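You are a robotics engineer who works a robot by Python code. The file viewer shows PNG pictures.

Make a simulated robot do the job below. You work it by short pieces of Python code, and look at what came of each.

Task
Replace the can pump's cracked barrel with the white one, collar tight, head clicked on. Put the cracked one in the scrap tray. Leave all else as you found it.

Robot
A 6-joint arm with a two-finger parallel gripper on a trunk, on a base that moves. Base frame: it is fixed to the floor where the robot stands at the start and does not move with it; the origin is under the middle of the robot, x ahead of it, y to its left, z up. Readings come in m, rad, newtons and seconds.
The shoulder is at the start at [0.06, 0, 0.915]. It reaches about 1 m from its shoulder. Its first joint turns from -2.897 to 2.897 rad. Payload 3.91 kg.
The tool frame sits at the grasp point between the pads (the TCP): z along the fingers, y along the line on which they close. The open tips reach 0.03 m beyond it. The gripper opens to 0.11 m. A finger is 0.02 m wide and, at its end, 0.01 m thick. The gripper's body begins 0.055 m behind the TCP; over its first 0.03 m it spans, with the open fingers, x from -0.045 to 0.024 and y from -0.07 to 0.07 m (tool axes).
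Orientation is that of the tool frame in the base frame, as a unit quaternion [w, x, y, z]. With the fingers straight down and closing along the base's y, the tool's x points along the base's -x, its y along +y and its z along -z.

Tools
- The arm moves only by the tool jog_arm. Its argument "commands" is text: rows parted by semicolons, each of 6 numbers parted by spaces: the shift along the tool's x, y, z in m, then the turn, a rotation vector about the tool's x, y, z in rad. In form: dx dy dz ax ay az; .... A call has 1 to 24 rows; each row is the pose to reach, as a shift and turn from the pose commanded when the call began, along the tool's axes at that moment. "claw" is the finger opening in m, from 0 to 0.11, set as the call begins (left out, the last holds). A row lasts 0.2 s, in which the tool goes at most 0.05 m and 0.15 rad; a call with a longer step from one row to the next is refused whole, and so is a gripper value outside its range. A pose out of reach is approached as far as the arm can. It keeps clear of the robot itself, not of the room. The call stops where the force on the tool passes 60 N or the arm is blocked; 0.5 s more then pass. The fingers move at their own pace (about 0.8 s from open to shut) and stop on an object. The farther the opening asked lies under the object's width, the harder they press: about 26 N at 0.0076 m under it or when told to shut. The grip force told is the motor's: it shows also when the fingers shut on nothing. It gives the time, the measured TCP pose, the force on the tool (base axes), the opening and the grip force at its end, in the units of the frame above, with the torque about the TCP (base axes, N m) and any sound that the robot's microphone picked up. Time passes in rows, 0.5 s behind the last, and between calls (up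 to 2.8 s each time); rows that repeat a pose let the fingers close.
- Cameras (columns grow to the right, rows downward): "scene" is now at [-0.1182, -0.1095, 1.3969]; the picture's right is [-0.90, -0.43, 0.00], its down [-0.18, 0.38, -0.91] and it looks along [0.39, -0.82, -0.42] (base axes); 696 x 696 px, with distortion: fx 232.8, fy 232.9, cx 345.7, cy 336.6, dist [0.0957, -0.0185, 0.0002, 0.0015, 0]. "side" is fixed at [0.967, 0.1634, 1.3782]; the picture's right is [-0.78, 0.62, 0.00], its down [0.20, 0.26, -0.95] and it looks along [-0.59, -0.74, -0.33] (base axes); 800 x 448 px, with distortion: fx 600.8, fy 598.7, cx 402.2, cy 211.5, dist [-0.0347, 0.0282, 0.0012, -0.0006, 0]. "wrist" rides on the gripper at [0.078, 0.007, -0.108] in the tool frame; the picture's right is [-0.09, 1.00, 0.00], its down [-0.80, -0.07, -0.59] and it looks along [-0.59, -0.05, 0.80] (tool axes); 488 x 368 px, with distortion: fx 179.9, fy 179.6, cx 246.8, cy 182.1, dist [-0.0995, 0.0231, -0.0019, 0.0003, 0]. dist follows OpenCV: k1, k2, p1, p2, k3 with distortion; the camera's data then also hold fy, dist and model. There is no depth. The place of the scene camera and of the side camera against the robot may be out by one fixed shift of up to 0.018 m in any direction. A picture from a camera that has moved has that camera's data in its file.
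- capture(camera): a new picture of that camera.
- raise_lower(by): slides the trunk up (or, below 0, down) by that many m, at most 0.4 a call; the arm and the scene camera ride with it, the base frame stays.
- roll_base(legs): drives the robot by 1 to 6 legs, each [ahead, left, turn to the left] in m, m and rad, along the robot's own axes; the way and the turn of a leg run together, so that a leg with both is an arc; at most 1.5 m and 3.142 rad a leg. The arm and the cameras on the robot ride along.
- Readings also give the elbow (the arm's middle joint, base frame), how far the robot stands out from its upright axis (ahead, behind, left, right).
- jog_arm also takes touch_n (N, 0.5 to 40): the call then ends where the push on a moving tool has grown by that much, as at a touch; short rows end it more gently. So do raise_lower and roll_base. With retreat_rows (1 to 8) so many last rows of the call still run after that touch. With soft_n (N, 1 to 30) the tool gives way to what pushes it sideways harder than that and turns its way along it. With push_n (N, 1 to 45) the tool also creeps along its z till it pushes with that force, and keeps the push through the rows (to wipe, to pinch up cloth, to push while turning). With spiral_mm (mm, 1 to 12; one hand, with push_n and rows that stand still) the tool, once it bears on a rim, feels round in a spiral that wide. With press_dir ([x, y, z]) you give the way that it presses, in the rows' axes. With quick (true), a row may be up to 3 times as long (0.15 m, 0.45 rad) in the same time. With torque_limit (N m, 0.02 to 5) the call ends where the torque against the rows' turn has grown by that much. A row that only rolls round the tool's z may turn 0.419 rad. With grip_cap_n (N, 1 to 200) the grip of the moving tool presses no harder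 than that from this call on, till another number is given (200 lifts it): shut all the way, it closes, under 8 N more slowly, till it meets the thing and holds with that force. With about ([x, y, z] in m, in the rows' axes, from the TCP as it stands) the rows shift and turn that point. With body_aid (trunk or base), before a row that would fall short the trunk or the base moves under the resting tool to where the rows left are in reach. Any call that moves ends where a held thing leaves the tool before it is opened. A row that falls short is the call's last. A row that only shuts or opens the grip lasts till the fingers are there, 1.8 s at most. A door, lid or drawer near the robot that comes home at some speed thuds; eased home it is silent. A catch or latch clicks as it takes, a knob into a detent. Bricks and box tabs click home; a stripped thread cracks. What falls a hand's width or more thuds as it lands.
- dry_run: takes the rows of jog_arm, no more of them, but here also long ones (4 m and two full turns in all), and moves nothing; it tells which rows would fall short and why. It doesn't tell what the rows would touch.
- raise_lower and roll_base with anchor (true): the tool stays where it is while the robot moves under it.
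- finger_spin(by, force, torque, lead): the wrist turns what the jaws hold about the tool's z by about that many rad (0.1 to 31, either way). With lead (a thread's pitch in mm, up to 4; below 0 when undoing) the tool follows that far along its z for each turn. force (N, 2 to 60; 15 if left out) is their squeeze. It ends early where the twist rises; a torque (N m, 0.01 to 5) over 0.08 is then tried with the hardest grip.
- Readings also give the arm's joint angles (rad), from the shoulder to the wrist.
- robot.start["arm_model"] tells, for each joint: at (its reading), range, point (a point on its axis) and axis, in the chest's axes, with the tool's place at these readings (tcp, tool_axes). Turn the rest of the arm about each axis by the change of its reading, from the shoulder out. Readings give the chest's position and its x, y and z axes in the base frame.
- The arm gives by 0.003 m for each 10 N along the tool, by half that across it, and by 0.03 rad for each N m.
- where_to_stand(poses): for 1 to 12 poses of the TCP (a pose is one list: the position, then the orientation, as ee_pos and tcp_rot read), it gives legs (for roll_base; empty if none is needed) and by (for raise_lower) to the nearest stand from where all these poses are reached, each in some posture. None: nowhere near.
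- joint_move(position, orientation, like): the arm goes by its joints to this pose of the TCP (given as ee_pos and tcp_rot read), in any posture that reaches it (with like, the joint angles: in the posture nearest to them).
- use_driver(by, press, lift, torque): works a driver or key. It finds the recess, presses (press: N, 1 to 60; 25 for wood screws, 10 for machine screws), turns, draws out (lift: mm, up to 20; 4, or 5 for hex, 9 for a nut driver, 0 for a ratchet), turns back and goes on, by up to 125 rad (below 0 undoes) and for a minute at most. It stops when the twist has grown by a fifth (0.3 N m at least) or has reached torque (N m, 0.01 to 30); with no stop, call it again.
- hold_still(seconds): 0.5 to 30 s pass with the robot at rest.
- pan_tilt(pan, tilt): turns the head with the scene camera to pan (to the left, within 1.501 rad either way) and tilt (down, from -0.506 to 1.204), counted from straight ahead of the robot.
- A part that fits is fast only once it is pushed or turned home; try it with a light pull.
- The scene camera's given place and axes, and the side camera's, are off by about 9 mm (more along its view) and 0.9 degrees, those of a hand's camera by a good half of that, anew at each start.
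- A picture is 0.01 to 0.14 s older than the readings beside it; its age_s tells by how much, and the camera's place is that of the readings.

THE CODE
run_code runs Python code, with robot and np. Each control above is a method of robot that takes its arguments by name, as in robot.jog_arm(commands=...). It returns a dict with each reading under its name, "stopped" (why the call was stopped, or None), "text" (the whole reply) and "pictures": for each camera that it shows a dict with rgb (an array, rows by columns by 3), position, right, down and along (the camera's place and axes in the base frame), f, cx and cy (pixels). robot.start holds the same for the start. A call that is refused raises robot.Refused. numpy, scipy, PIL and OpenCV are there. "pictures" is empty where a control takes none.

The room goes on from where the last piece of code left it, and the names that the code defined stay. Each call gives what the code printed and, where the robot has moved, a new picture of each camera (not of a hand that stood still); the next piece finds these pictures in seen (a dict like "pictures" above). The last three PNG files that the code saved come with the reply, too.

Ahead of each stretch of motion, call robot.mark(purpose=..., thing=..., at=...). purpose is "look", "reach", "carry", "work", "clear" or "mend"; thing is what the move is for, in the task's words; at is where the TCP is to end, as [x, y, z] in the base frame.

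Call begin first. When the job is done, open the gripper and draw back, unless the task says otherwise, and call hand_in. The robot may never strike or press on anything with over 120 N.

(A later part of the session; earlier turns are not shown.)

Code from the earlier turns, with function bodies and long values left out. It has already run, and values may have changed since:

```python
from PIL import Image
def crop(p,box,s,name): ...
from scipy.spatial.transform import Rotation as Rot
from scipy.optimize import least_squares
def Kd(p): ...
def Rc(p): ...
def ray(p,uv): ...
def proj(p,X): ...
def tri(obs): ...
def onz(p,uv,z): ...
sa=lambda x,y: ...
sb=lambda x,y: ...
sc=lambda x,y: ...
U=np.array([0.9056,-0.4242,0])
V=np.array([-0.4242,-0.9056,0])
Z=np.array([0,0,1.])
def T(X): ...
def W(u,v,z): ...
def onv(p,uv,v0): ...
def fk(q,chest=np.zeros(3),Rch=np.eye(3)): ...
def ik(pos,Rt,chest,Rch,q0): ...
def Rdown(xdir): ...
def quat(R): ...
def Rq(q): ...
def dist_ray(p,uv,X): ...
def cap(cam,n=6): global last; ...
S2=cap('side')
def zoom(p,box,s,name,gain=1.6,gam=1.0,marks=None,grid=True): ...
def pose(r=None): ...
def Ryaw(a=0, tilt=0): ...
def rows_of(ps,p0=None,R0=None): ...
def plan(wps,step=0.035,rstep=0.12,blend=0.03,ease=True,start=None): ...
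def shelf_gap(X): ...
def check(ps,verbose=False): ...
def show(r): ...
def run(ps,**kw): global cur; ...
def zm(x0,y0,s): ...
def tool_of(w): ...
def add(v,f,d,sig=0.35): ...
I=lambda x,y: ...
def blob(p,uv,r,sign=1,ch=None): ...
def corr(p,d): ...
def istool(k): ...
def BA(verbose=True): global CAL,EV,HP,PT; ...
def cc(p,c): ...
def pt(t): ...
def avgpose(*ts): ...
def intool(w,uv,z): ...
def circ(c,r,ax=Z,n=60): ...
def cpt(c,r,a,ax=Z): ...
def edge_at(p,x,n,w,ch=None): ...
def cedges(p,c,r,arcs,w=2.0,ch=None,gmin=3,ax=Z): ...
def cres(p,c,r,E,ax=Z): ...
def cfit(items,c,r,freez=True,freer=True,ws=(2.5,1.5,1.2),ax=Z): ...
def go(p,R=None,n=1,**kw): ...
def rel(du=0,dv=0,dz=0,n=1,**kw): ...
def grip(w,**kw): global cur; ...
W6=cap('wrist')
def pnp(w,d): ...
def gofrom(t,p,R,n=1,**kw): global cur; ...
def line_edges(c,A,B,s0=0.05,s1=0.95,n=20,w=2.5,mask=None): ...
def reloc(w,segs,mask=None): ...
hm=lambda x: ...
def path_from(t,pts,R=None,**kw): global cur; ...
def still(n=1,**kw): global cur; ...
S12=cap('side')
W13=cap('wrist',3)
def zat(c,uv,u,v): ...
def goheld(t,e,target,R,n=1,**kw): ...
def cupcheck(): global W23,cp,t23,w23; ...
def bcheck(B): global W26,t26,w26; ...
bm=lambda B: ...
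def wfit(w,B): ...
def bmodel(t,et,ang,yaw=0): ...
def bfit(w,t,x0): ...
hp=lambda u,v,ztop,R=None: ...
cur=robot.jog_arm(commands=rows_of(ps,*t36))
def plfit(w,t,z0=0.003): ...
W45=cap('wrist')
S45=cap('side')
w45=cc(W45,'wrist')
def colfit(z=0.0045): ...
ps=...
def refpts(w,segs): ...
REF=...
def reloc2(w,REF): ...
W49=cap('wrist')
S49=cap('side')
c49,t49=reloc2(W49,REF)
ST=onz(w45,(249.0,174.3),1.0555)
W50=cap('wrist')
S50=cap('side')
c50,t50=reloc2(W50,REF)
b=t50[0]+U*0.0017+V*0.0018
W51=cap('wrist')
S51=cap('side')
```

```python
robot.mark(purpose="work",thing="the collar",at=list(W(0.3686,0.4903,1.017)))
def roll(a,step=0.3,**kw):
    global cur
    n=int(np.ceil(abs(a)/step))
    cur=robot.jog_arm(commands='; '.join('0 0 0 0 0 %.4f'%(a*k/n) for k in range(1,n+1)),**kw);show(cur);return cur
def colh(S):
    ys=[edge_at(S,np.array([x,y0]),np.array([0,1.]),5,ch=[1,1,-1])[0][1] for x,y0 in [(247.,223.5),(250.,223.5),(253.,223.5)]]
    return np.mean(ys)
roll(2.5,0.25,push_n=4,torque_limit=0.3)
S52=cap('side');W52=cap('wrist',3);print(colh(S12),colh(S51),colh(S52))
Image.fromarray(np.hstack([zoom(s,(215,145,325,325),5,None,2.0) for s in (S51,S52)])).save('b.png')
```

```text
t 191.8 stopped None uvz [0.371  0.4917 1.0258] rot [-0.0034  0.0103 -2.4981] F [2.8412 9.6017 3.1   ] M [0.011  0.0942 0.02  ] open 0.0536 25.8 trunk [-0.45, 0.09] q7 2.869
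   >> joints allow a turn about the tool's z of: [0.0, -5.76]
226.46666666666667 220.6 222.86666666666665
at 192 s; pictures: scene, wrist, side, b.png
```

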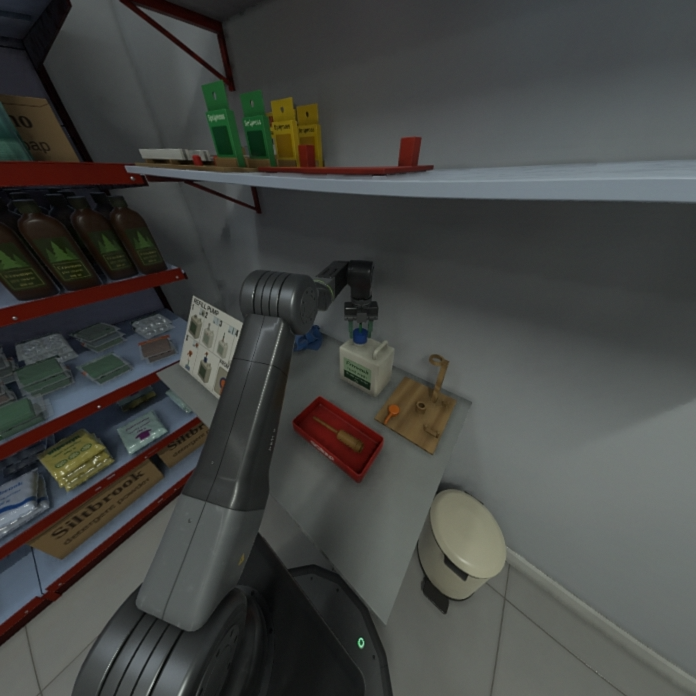

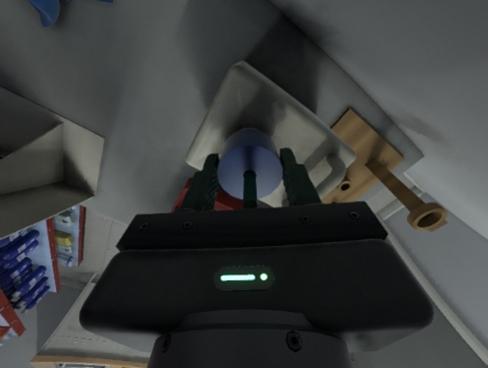

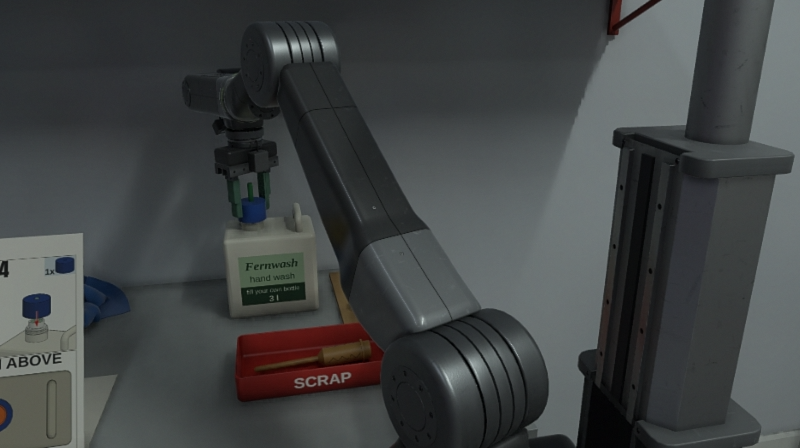

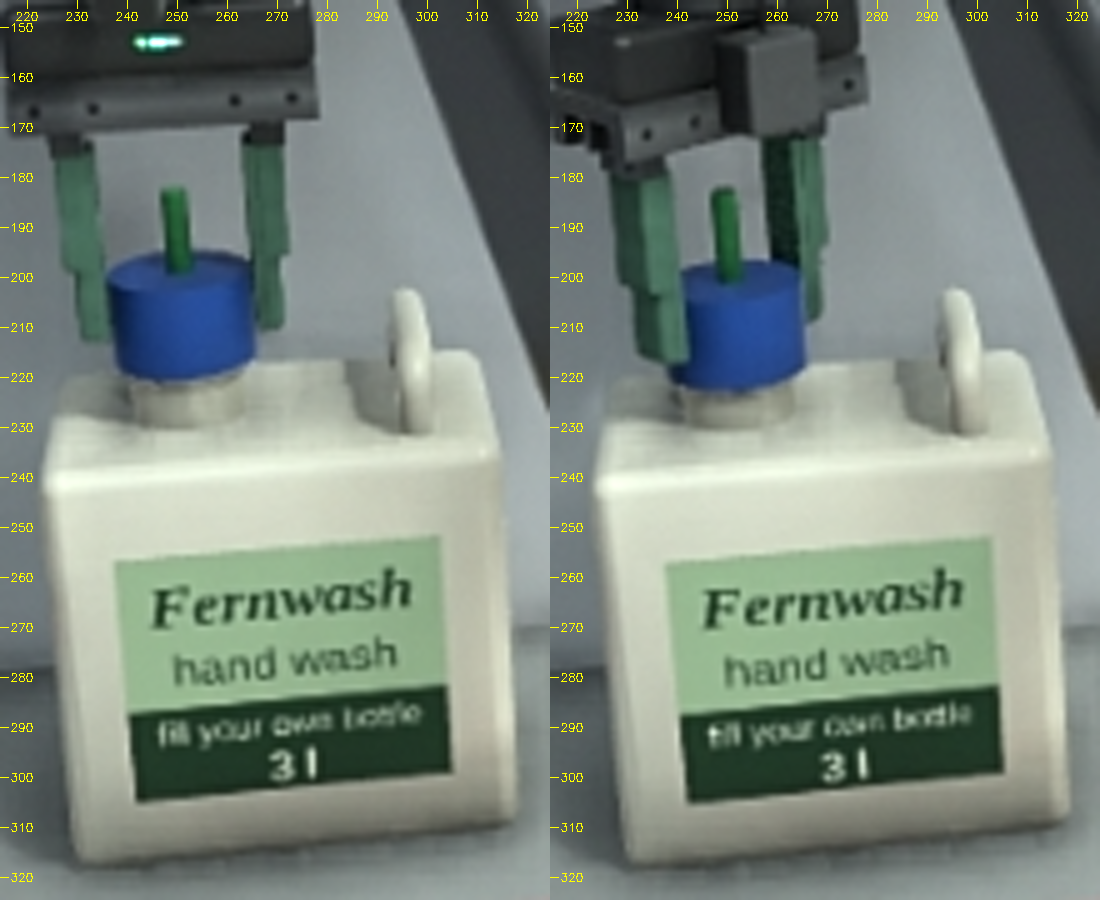

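```python
p,R=pose();p1=p+U*0.0003+V*0.0016
ps=[(p1,R)]*3+[(p1,Rot.from_rotvec(Z*2.498*k/7).as_matrix()@R) for k in range(1,8)]
d=R.T@(p1-p)
cur=robot.jog_arm(commands='; '.join('%.5f %.5f %.5f 0 0 %.4f'%(*d,a) for a in [0,0]+[-2.498*k/7 for k in range(1,8)]),claw=0.064);show(cur)
W53,w53,t53,e=colfit();print(pt(t53))
S53=cap('side');print(colh(S53))
def canpos(S):
    return np.array([edge_at(S,np.array(x,float),np.array(n,float),3)[0]@np.array(n) for x,n in [((241,296),(1,0)),((304.5,291),(1,0)),((250,304.3),(0,1)),((295,300),(0,1)),((224,250),(1,0)),((280,254),(0,1))]])
for s in (S2,S51,S52,S53): print(canpos(s))
```

```text
t 194.2 stopped None uvz [0.3709 0.4896 1.0235] rot [-0.0066  0.0029  0.0006] F [-0.2235 -0.0057 -0.7   ] M [-0.0314  0.0037  0.    ] open 0.0645 0.1 trunk [-0.45, 0.09] q7 0.368
   >> joints allow a turn about the tool's z of: [2.618, -3.316]
circle [0.3685 0.4874 1.0216] r 0.0263 rms 0.19 [43]
collar in tool [ 0.0014 -0.001   0.0034]
(array([0.3694, 0.4888, 1.0251]), array([-0.0062,  0.003 ,  0.0001]))
222.89999999999998
[240.7 304.6 304.4 300.  224.9 253.2]
[240.7 304.6 304.4 300.  224.6 253.3]
[241.2 304.7 304.5 300.1 226.2 253.5]
[241.2 304.7 304.5 300.1 226.1 253.5]
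at 194 s; pictures: scene, wrist, side
```

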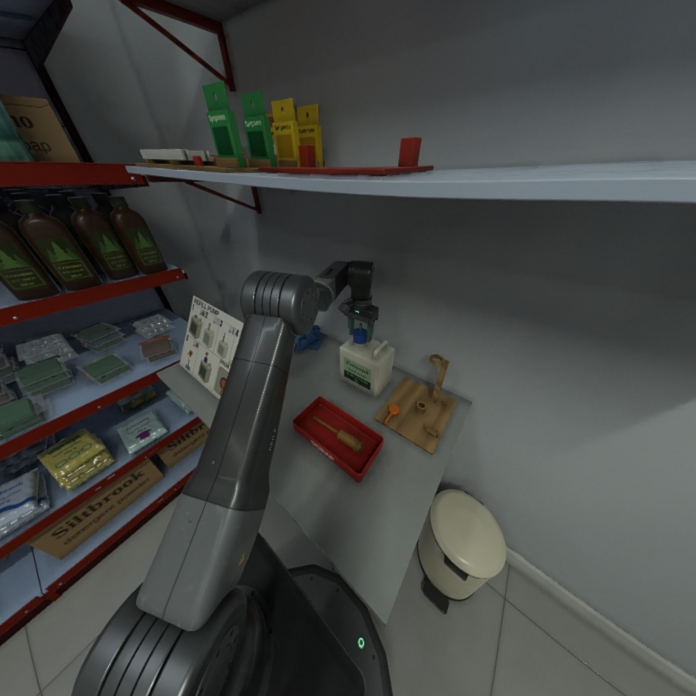

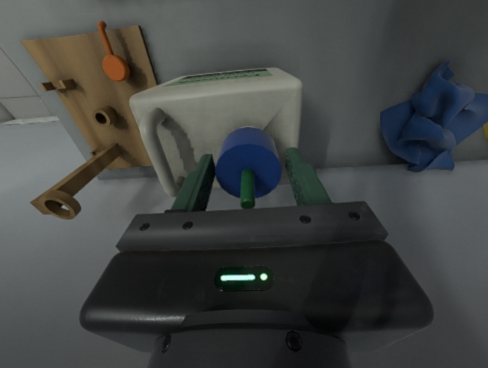

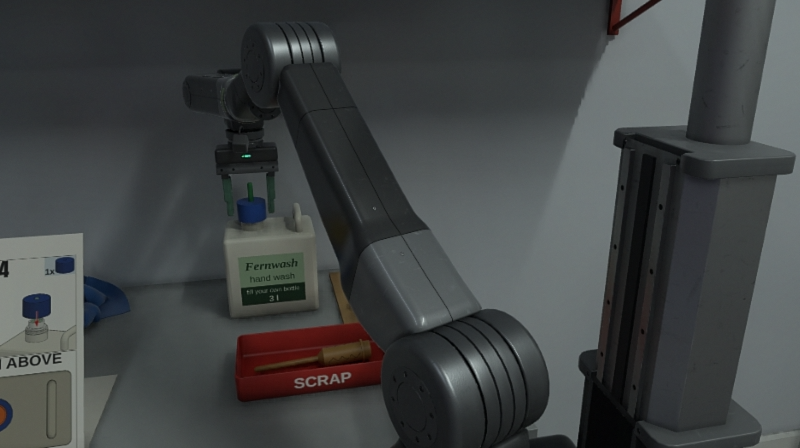

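```python
gofrom(t53,t53[0]-U*0.0006-V*0.0009,Rot.from_rotvec(U*0.004).as_matrix()@t53[1],1,claw=0.058)
cur=robot.finger_spin(by=20,force=15,torque=0.45,lead=3);show(cur)
S54=cap('side');print(colh(S54),canpos(S54))
W54,w54,t54,e=colfit();print(pt(t54))
Image.fromarray(np.hstack([zoom(s,(215,145,325,325),5,None,2.0) for s in (S12,S54)])).save('b.png')
```

```text
t 194.9 stopped None uvz [0.3695 0.4899 1.0248] rot [-0.0028  0.0006  0.0033] F [-0.0057  0.2235  0.2   ] M [0.0133 0.0048 0.    ] open 0.0584 0.0 trunk [-0.45, 0.09] q7 0.365
   >> joints allow a turn about the tool's z of: [2.618, -3.316]
t 240.7 stopped the twist at the wrist rose to the torque asked for uvz [0.3696 0.4898 1.0168] rot [ 0.0214  0.004  -0.4772] F [ 0.266   0.0963 -0.3   ] M [-0.0048  0.0133 -0.02  ] open 0.0677 0.0 trunk [-0.45, 0.09] q7 0.836
   >> mean force: [0.24, 0.22, 0.1]
   >> fingers rolled: 16.895
   >> strokes: 8
   >> stopped: the twist at the wrist rose to the torque asked for
226.46666666666667 [240.6 304.6 304.5 300.3 224.8 253.6]
circle [0.3692 0.4885 1.0124] r 0.0263 rms 0.27 [41]
collar in tool [0.0015 0.     0.0039]
(array([0.3685, 0.4899, 1.0162]), array([ 0.0205,  0.0034, -0.4737]))
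at 241 s; pictures: scene, wrist, side, b.png
```

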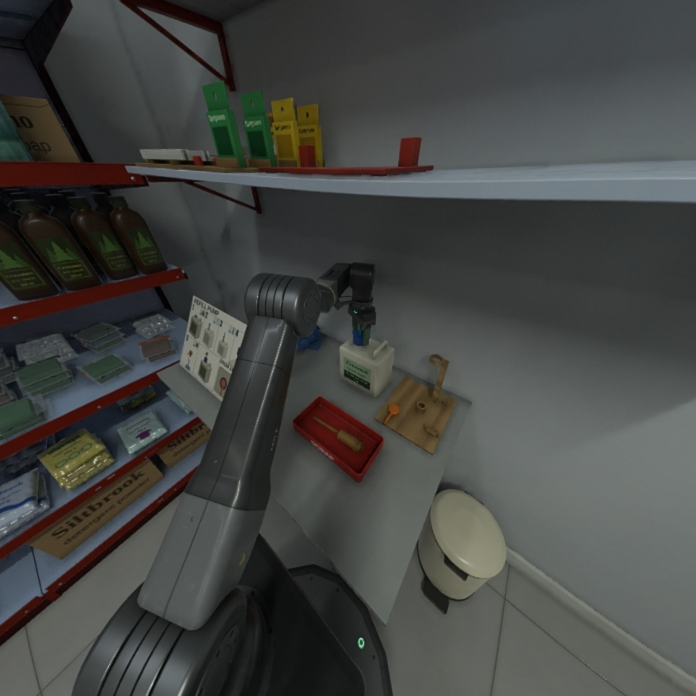

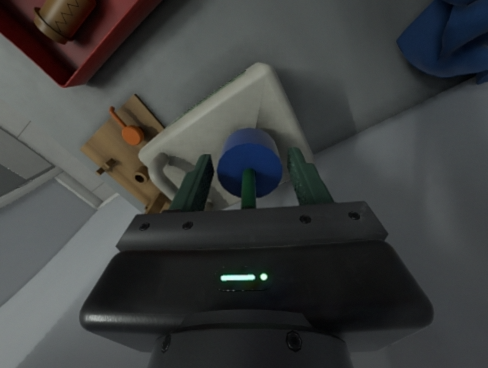

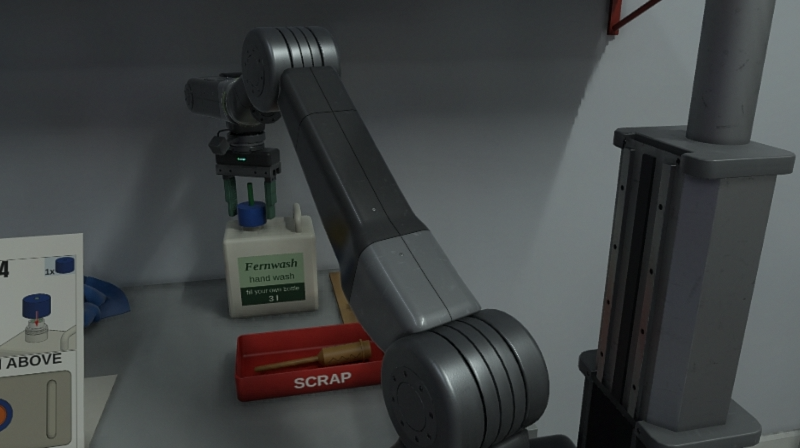

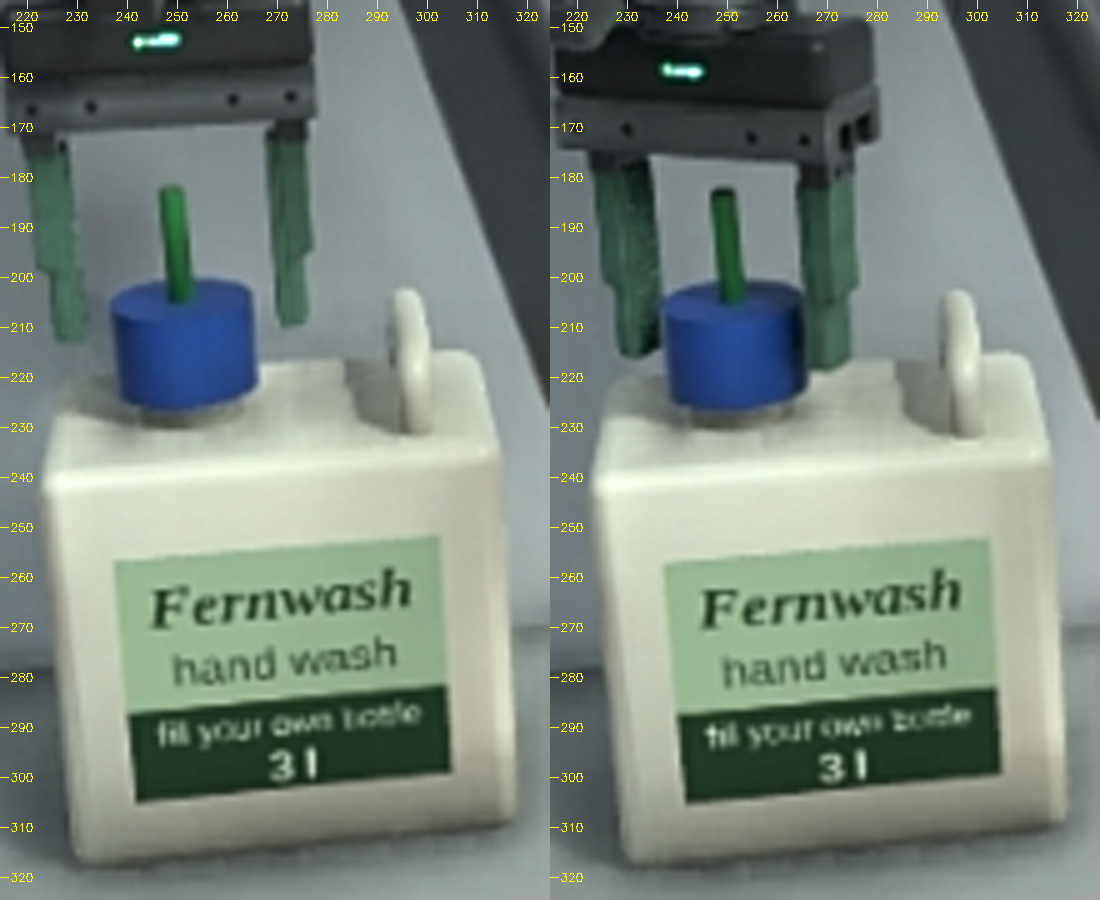

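```python
tcol=t54[0]+t54[1]@np.array([0.0011,0,0])
cur=robot.jog_arm(commands=rows_of([(tcol,Ryaw(-0.475))]*2,*t54),claw=0.0);show(cur)
roll(0.24,0.02,torque_limit=0.6)
S55=cap('side');print(colh(S55),canpos(S55))
```

```text
t 241.9 stopped None uvz [0.3684 0.4892 1.0188] rot [ 0.0028 -0.0006 -0.4728] F [-0.2936 -2.5128  0.    ] M [-0.3258  0.3182  0.02  ] open 0.0537 26.1 trunk [-0.45, 0.09] q7 0.841
   >> joints allow a turn about the tool's z of: [2.094, -3.84]
t 243.2 stopped stopped in row 3: the torque grew by the amount asked; the commanded pose is now the measured one uvz [0.3686 0.4897 1.0187] rot [ 0.0034  0.0022 -0.5025] F [ 0.3713 -2.2721  0.1   ] M [-0.2865  0.355  -0.18  ] open 0.0537 26.0 trunk [-0.45, 0.09] q7 0.867
   >> joints allow a turn about the tool's z of: [2.094, -3.84]
   >> stopped in row 3: the torque grew by the amount asked; the commanded pose is now the measured one
226.56666666666663 [240.5 304.3 304.4 300.3 224.8 253.7]
at 243 s; pictures: scene, wrist, side
```

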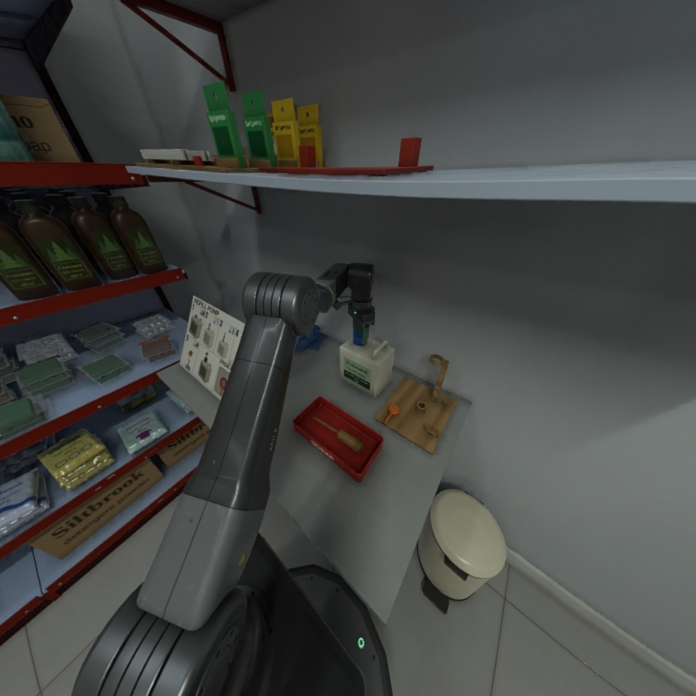

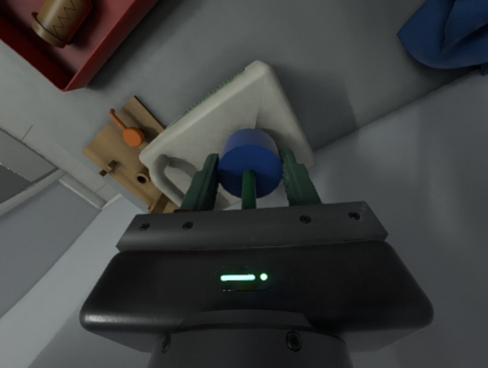

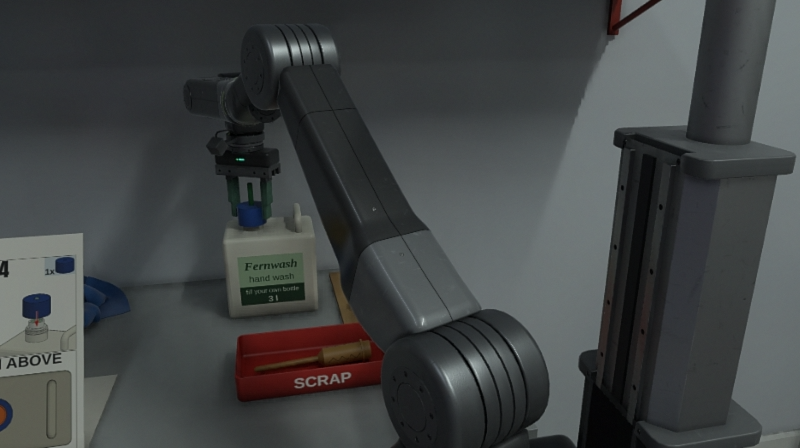

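```python
robot.mark(purpose="clear",thing="the collar",at=list(W(0.3685,0.489,1.1)))
grip(0.064)
ps=plan([(W(0.3685,0.489,1.1),Ryaw())],step=0.028);run(ps)
W56=cap('wrist');S56=cap('side');C56=cap('scene');w56=cc(W56,'wrist');t56=tool_of(W56);r56=cur;print(pt(t56))
robot.mark(purpose="reach",thing="the pump head",at=list(W(0.171,0.401,0.846)))
ps=plan([(W(0.29,0.40,1.08),Ryaw()),(W(0.175,0.395,1.0),Ryaw()),(W(0.171,0.400,0.875),Ryaw())],step=0.04,blend=0.05);check(ps)
run(ps,claw=0.056)
W57=cap('wrist');w57=cc(W57,'wrist');t57=tool_of(W57);print(pt(t57))
hc,_=cfit([(w57,[(0,180)])],W(0.171,0.401,0.8362),0.018,False,False,ws=(4,2,1.2));print(t57[1].T@(hc-t57[0]))
zoom(W57,(190,70,310,200),7,'a.png',1.6,marks=proj(w57,circ(hc,0.018)))
zoom(W56,(40,10,380,215),4,'b.png',1.6)
zoom(W56,(215,100,285,175),13,'c.png',1.6)
```

```text
t 243.9 stopped None uvz [0.3691 0.4906 1.0186] rot [ 0.0045  0.0005 -0.4918] F [0.0848 0.1811 0.1   ] M [0.0399 0.0144 0.    ] open 0.0643 0.0 trunk [-0.45, 0.09] q7 0.859
   >> mean force: [0.51, 0.72, 0.11]
   >> joints allow a turn about the tool's z of: [2.094, -3.84]
t 245.6 stopped None uvz [0.3696 0.4882 1.1002] rot [ 0.0028 -0.0006  0.0006] F [-0.1249  1.3837 -0.8   ] M [-0.0224 -0.0006  0.02  ] open 0.0643 0.0 trunk [-0.45, 0.09] q7 0.37
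   >> joints allow a turn about the tool's z of: [2.618, -3.316]
(array([0.3695, 0.4865, 1.1003]), array([ 0.0004, -0.0018, -0.0028]))
rows 11 shelf gap 0.072 ik err 0.0 q end [ 1.4464  0.9375  0.      1.2484 -0.0002  0.9539  0.0971]
t 248.7 stopped None uvz [0.1715 0.3995 0.8723] rot [0.0034 0.0021 0.0006] F [-0.4047  0.0791  0.1   ] M [ 0.0229 -0.0218  0.03  ] open 0.0566 0.1 trunk [-0.45, 0.09] q7 0.099
   >> joints allow a turn about the tool's z of: [2.793, -2.967]
(array([0.1708, 0.3983, 0.8712]), array([ 0.0019,  0.0026, -0.0018]))
circle [0.1711 0.4009 0.8362] r 0.018 rms 0.38 [27]
[-0.0027  0.0003  0.035 ]
at 249 s; pictures: scene, wrist, side, a.png, b.png, c.png
```

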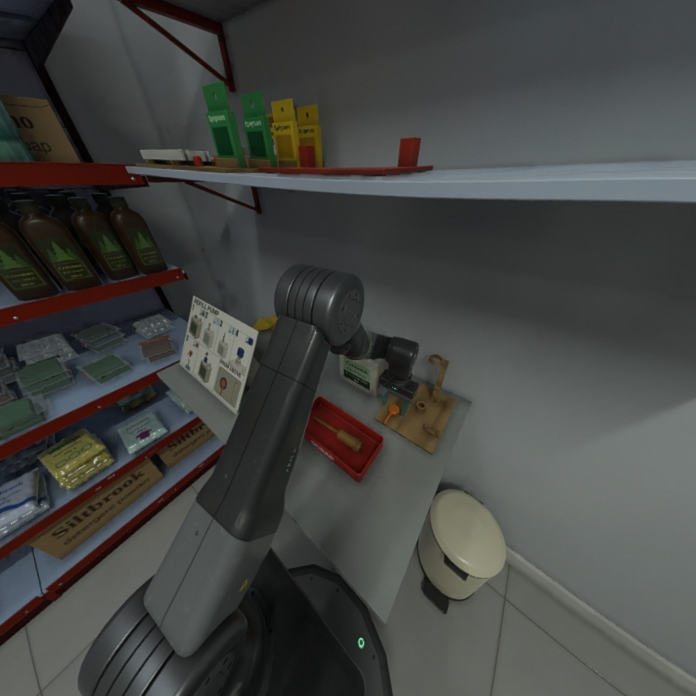

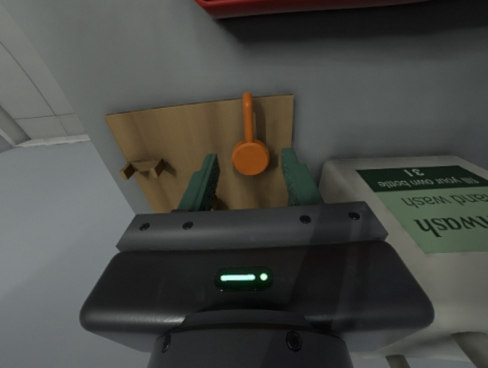

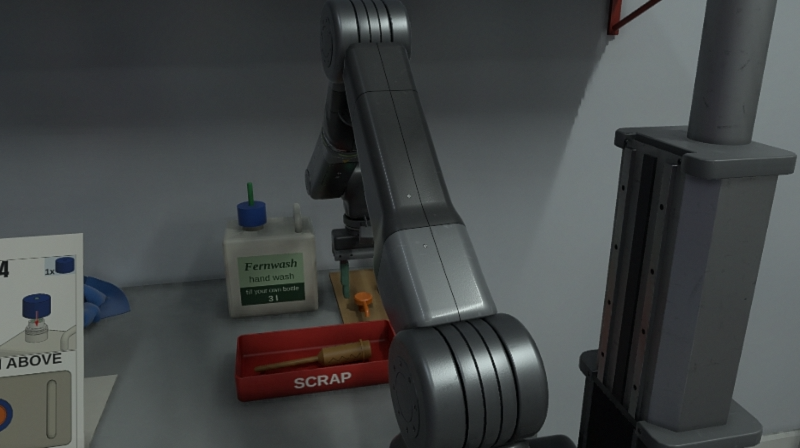

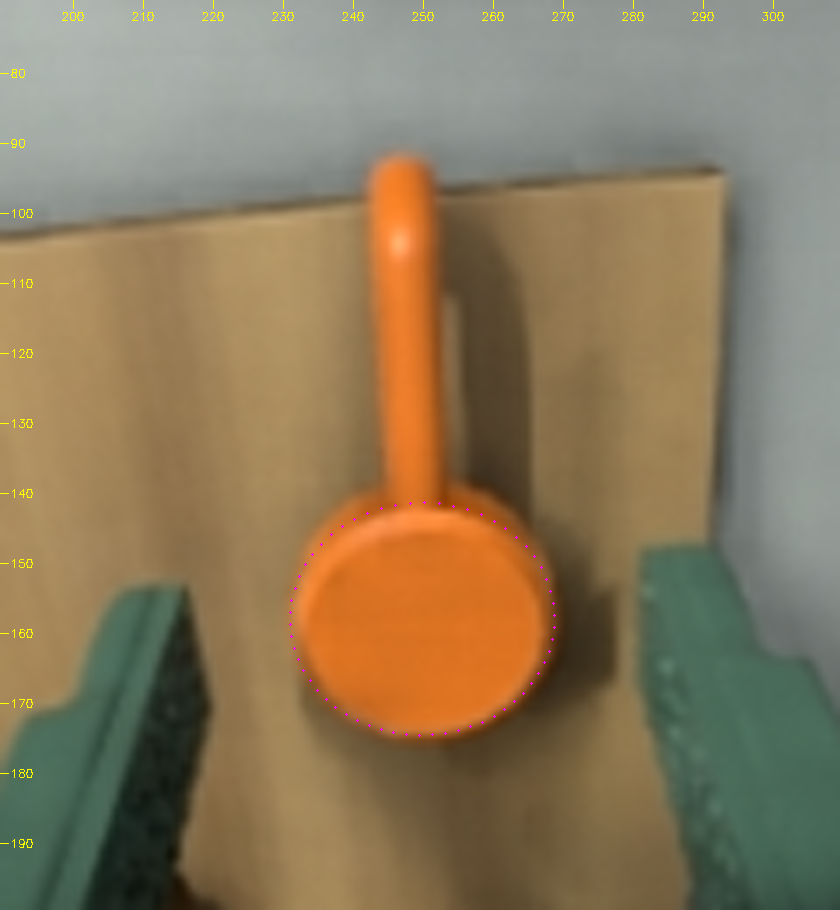

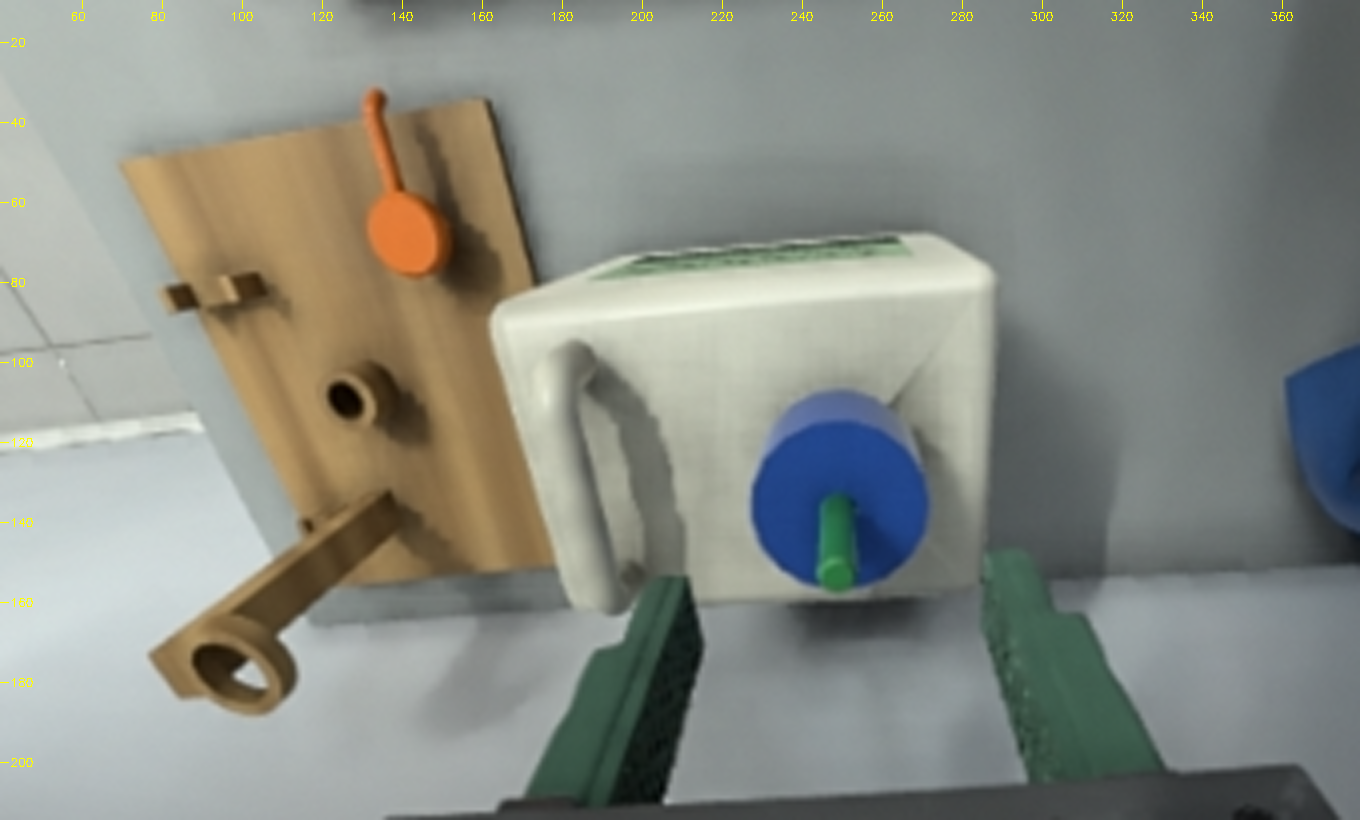

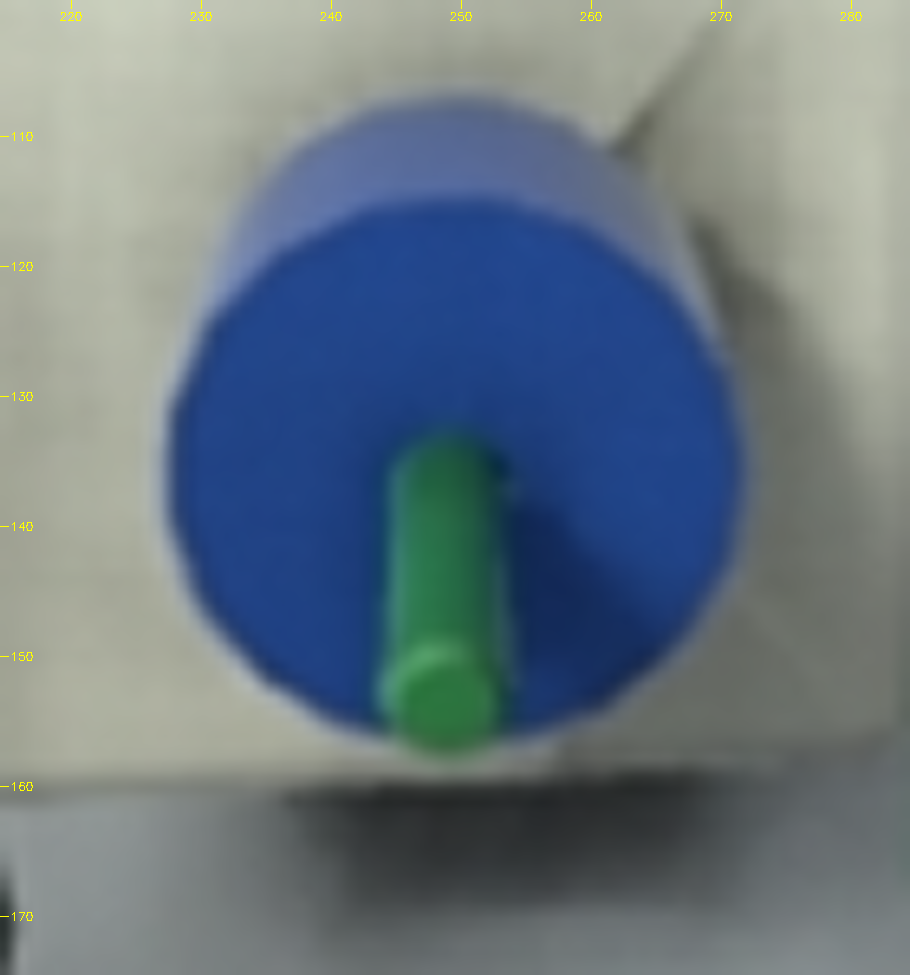

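```python
gofrom(t57,hc+Z*0.0097-V*0.0003,Ryaw(),3,claw=0.045)
def hfit(z=None):
    w=cap('wrist',4);wc=cc(w,'wrist');t=tool_of(w)
    z=z or (t[0][2]+pose()[0][2])/2-0.8362
    c,_=cfit([(wc,[(30,150)],[-1,0,1])],t[0]+t[1]@np.array([0,0,z]),0.018,False,False,ws=(4,2,1.2),ax=-t[1][:,2]);e=t[1].T@(c-t[0]);print('head in tool',e,'spout',edge_at(w,np.array([245.,94]),np.array([0,1.]),5)[0]);return w,wc,t,e
W58,w58,t58,e=hfit()
path_from(t58,[t58[0]+t58[1]@np.array([0.6*e[0],0.6*e[1],0])]*2,claw=0.0)
W59,w59,t59,e_h=hfit()
if 0.032<cur['opening']<0.037:
    robot.mark(purpose="carry",thing="the pump head",at=list(W(0.3685,0.488,1.08)))
    rel(dz=0.02,n=5,touch_n=3)
W60,w60,t60,e_h=hfit(e_h[2])
Image.fromarray(np.hstack([zoom(w,(215,85,285,195),6,None,1.6) for w in (W6,W59,W60)])).save('a.png')
```

```text
t 249.7 stopped None uvz [0.173  0.4049 0.8468] rot [-0.0012 -0.0055 -0.0011] F [ 0.7669 -0.2488 -0.5   ] M [0.0133 0.0048 0.01  ] open 0.045 0.0 trunk [-0.45, 0.09] q7 0.106
   >> joints allow a turn about the tool's z of: [2.793, -2.967]
circle [0.1706 0.4014 0.8359] r 0.018 rms 0.35 [21]
head in tool [ 0.0015 -0.0003  0.0103] spout [245.   91.5]
t 251.0 stopped None uvz [0.1717 0.4022 0.8485] rot [-0.0061 -0.0015 -0.0039] F [-1.1063 -0.4757  0.4   ] M [ 0.041  -0.0303  0.    ] open 0.0346 26.1 trunk [-0.45, 0.09] q7 0.103
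   >> joints allow a turn about the tool's z of: [2.793, -2.967]
circle [0.1695 0.4027 0.8359] r 0.018 rms 0.18 [19]
head in tool [-0.0005 -0.0002  0.012 ] spout [245.   93.5]
t 252.4 stopped None uvz [0.172  0.4008 0.8682] rot [-0.0072  0.0002 -0.0039] F [ 0.2293 -0.2178 -0.7   ] M [ 0.0133  0.0048 -0.04  ] open 0.0346 26.1 trunk [-0.45, 0.09] q7 0.103
   >> joints allow a turn about the tool's z of: [2.793, -2.967]
circle [0.1702 0.4011 0.8547] r 0.018 rms 0.17 [18]
head in tool [-0.0003 -0.0003  0.012 ] spout [245.   93.5]
at 252 s; pictures: scene, wrist, side, a.png
```

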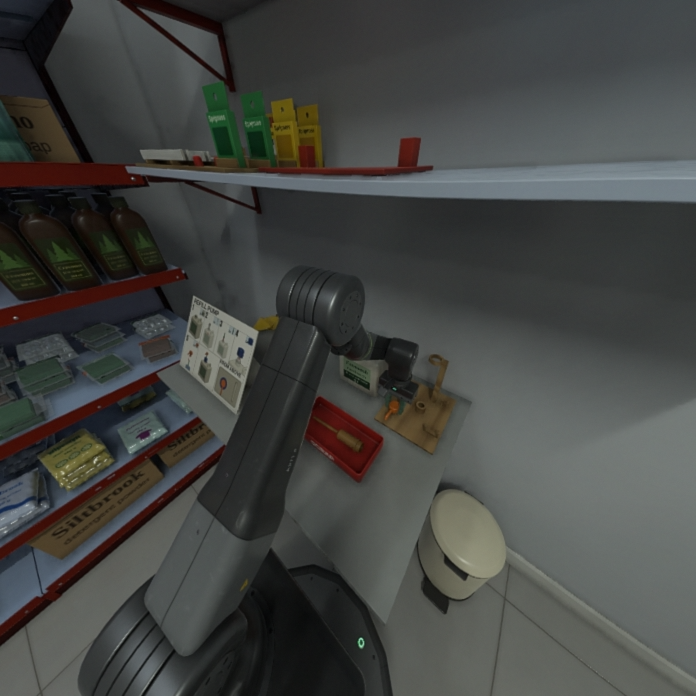

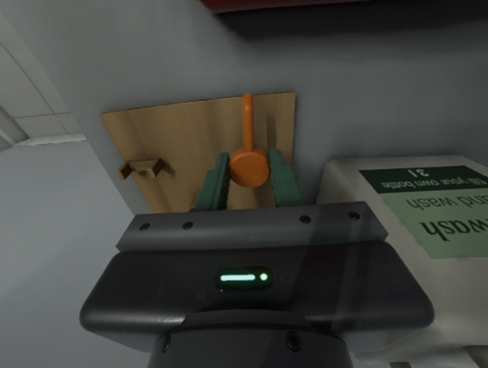

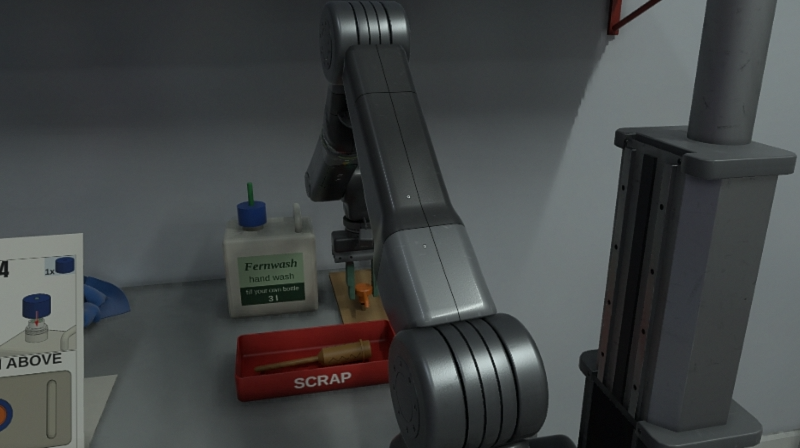

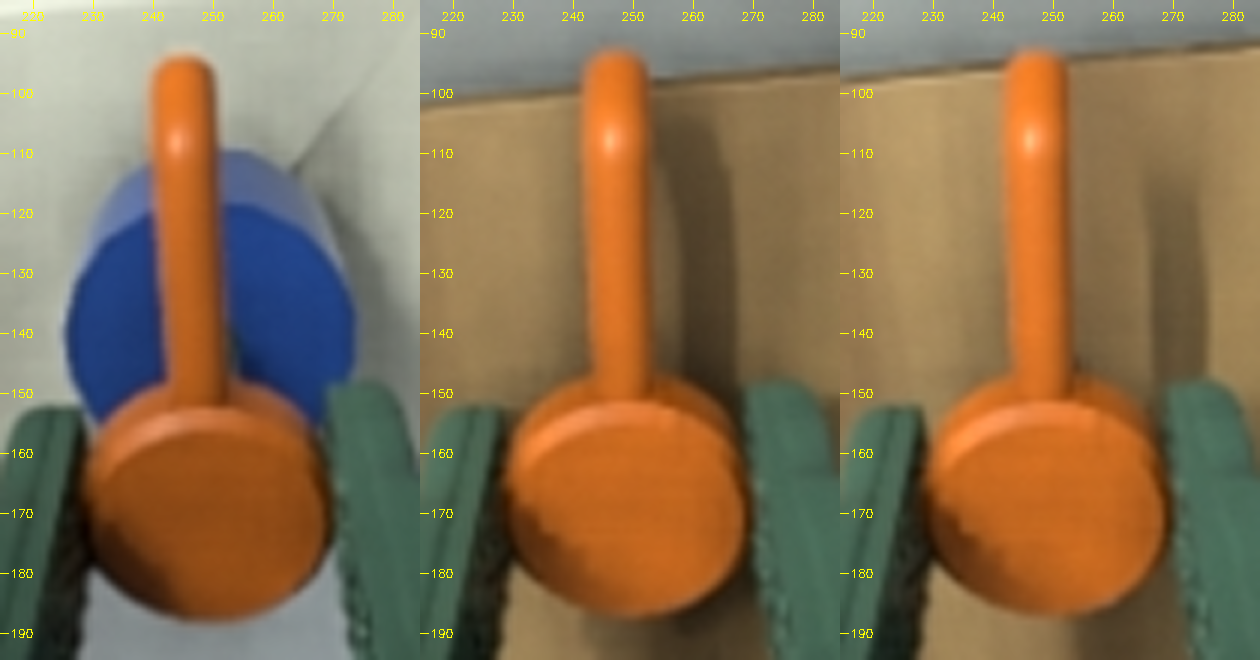

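```python
c56,_=cfit([(w56,[(-65,50),(130,245)])],W(0.3687,0.488,1.012),0.0263,False,False)
st56=onz(w56,(248.9,153.4),1.0555);dst=st56-c56;print('stem rel collar',dst@np.c_[U,V,Z])
ps=plan([(W(0.18,0.392,1.0),Ryaw()),(W(0.29,0.41,1.105),Ryaw()),(W(0.368,0.488,1.122),Ryaw()),(W(0.3678,0.488,1.103),Ryaw())],step=0.035,blend=0.04);check(ps)
for a,_ in ps[-4:]: print(T(a))
run(ps)
def hcheck():
    global W61,S61,t61,dd
    W61=cap('wrist');S61=cap('side');w=cc(W61,'wrist');t61=tool_of(W61);print(pt(t61))
    dz=(t61[0][2]-pose()[0][2])/2
    c,_=cfit([(w,[(-65,15),(165,245)])],W(0.3687,0.488,1.012+dz),0.0263,False,False,ws=(4,2,1.2))
    dd=t61[1].T@(c+dst-t61[0]);print('stem in tool',dd,'spout',edge_at(W61,np.array([245.,94]),np.array([0,1.]),5)[0],edge_at(W61,np.array([250.,187]),np.array([0,1.]),4,ch=[-1,0,1])[0])
    Image.fromarray(np.hstack([zoom(S61,(225,150,280,230),10,None,2.0),zoom(W61,(215,90,285,190),8,None,1.6)])).save('b.png')
hcheck()
```

```text
circle [0.3692 0.4891 1.012 ] r 0.0263 rms 0.23 [40]
stem rel collar [-0.0003 -0.0008  0.0435]
rows 13 shelf gap 0.061 ik err 0.0 q end [ 1.1744  0.9881  0.      0.4564 -0.0013  1.6959  0.3688]
[0.3207 0.4407 1.1117]
[0.345 0.465 1.117]
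[0.3669 0.4869 1.1185]
[0.3678 0.488  1.103 ]
t 256.1 stopped None uvz [0.3707 0.4894 1.1021] rot [ 0.0005 -0.0044 -0.0011] F [ 0.1926 -0.5319 -0.4   ] M [ 0.0272 -0.0127  0.    ] open 0.0346 26.5 trunk [-0.45, 0.09] q7 0.37
   >> joints allow a turn about the tool's z of: [2.618, -3.316]
(array([0.368 , 0.4891, 1.1026]), array([-0.001 , -0.0069, -0.0015]))
circle [0.3674 0.4892 1.0123] r 0.0263 rms 0.14 [28]
stem in tool [ 0.0008 -0.0006  0.0469] spout [245.   93.8] [250.  186.9]
at 256 s; pictures: scene, wrist, side, b.png
```

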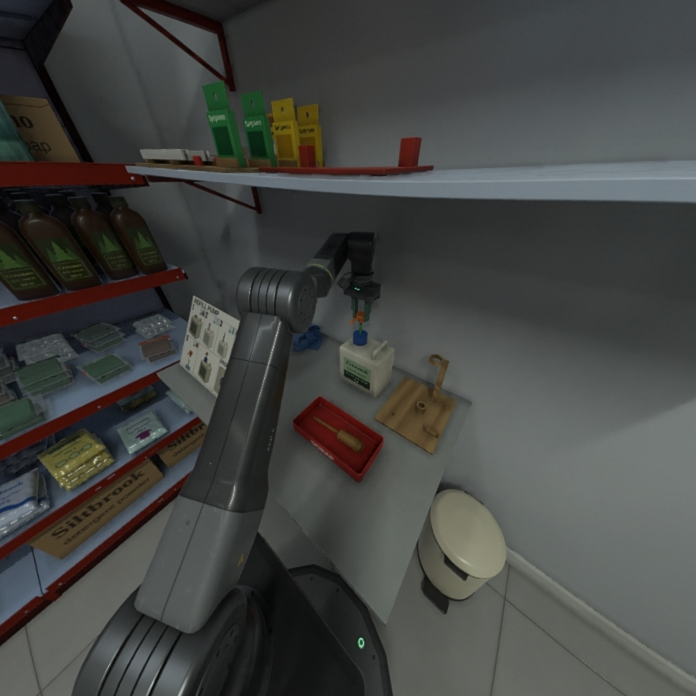

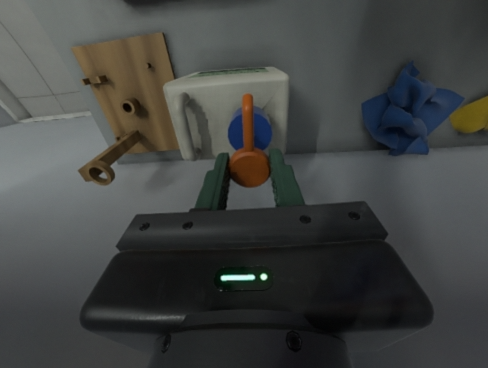

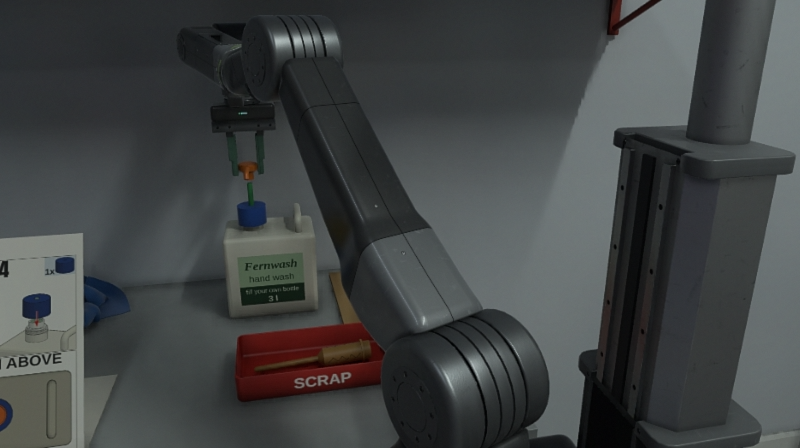

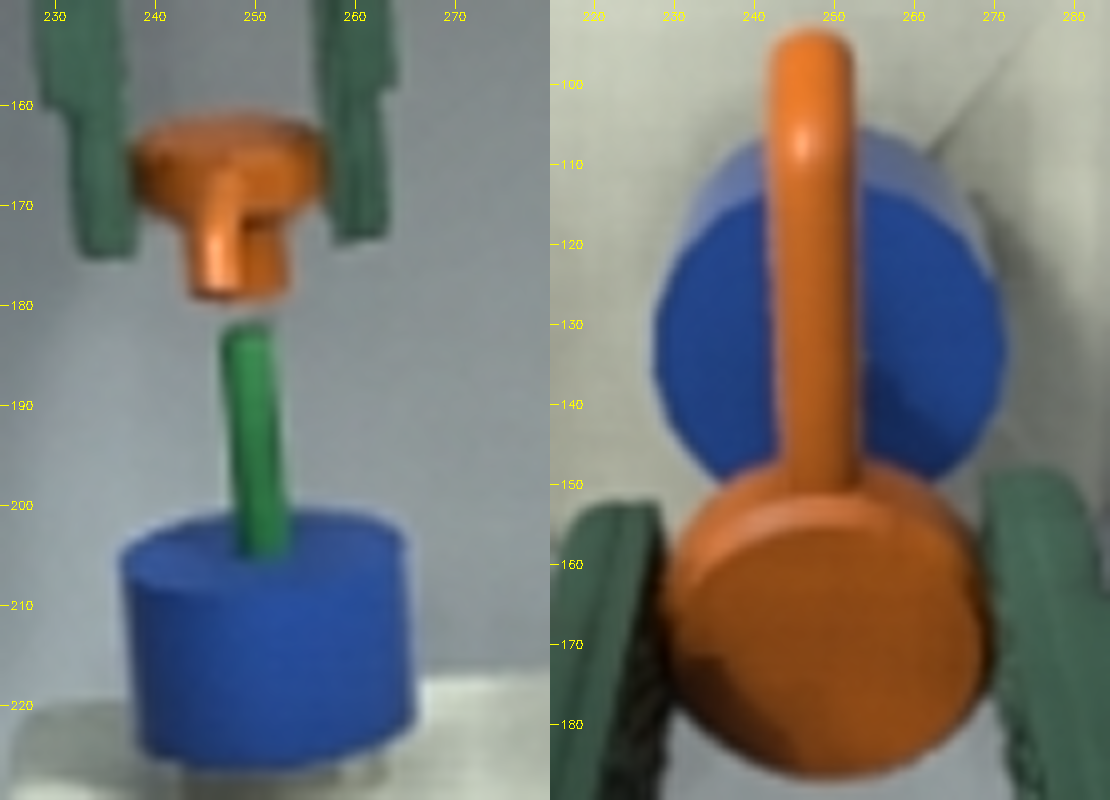

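```python
robot.mark(purpose="work",thing="the pump head",at=list(W(0.3685,0.488,1.081)))
b=t61[0]-V*0.0008
path_from(t61,[b-Z*d for d in [0.002,0.005,0.008,0.011,0.014,0.017,0.020,0.023]],touch_n=4)
hcheck()
```

```text
t 258.2 stopped stopped in row 8: the force on the tool changed by as much as was asked; the commanded pose now lies on the row's line, as far along as the tool got uvz [0.3681 0.4877 1.0883] rot [-0.0012 -0.0055 -0.0011] F [ 0.1582  0.8093 -1.2   ] M [-0.0671 -0.0017 -0.02  ] open 0.0346 25.4 trunk [-0.45, 0.09] q7 0.37
   >> joints allow a turn about the tool's z of: [2.618, -3.316]
   >> stopped in row 8: the force on the tool changed by as much as was asked; the commanded pose now lies on the row's line, as far along as the tool got
(array([0.3682, 0.4876, 1.0856]), array([-0.0013, -0.0062, -0.0008]))
circle [0.3688 0.4894 1.0106] r 0.0263 rms 0.16 [28]
stem in tool [-0.001   0.0005  0.0314] spout [245.   93.9] [250.  186.9]
at 258 s; pictures: scene, wrist, side, b.png
```

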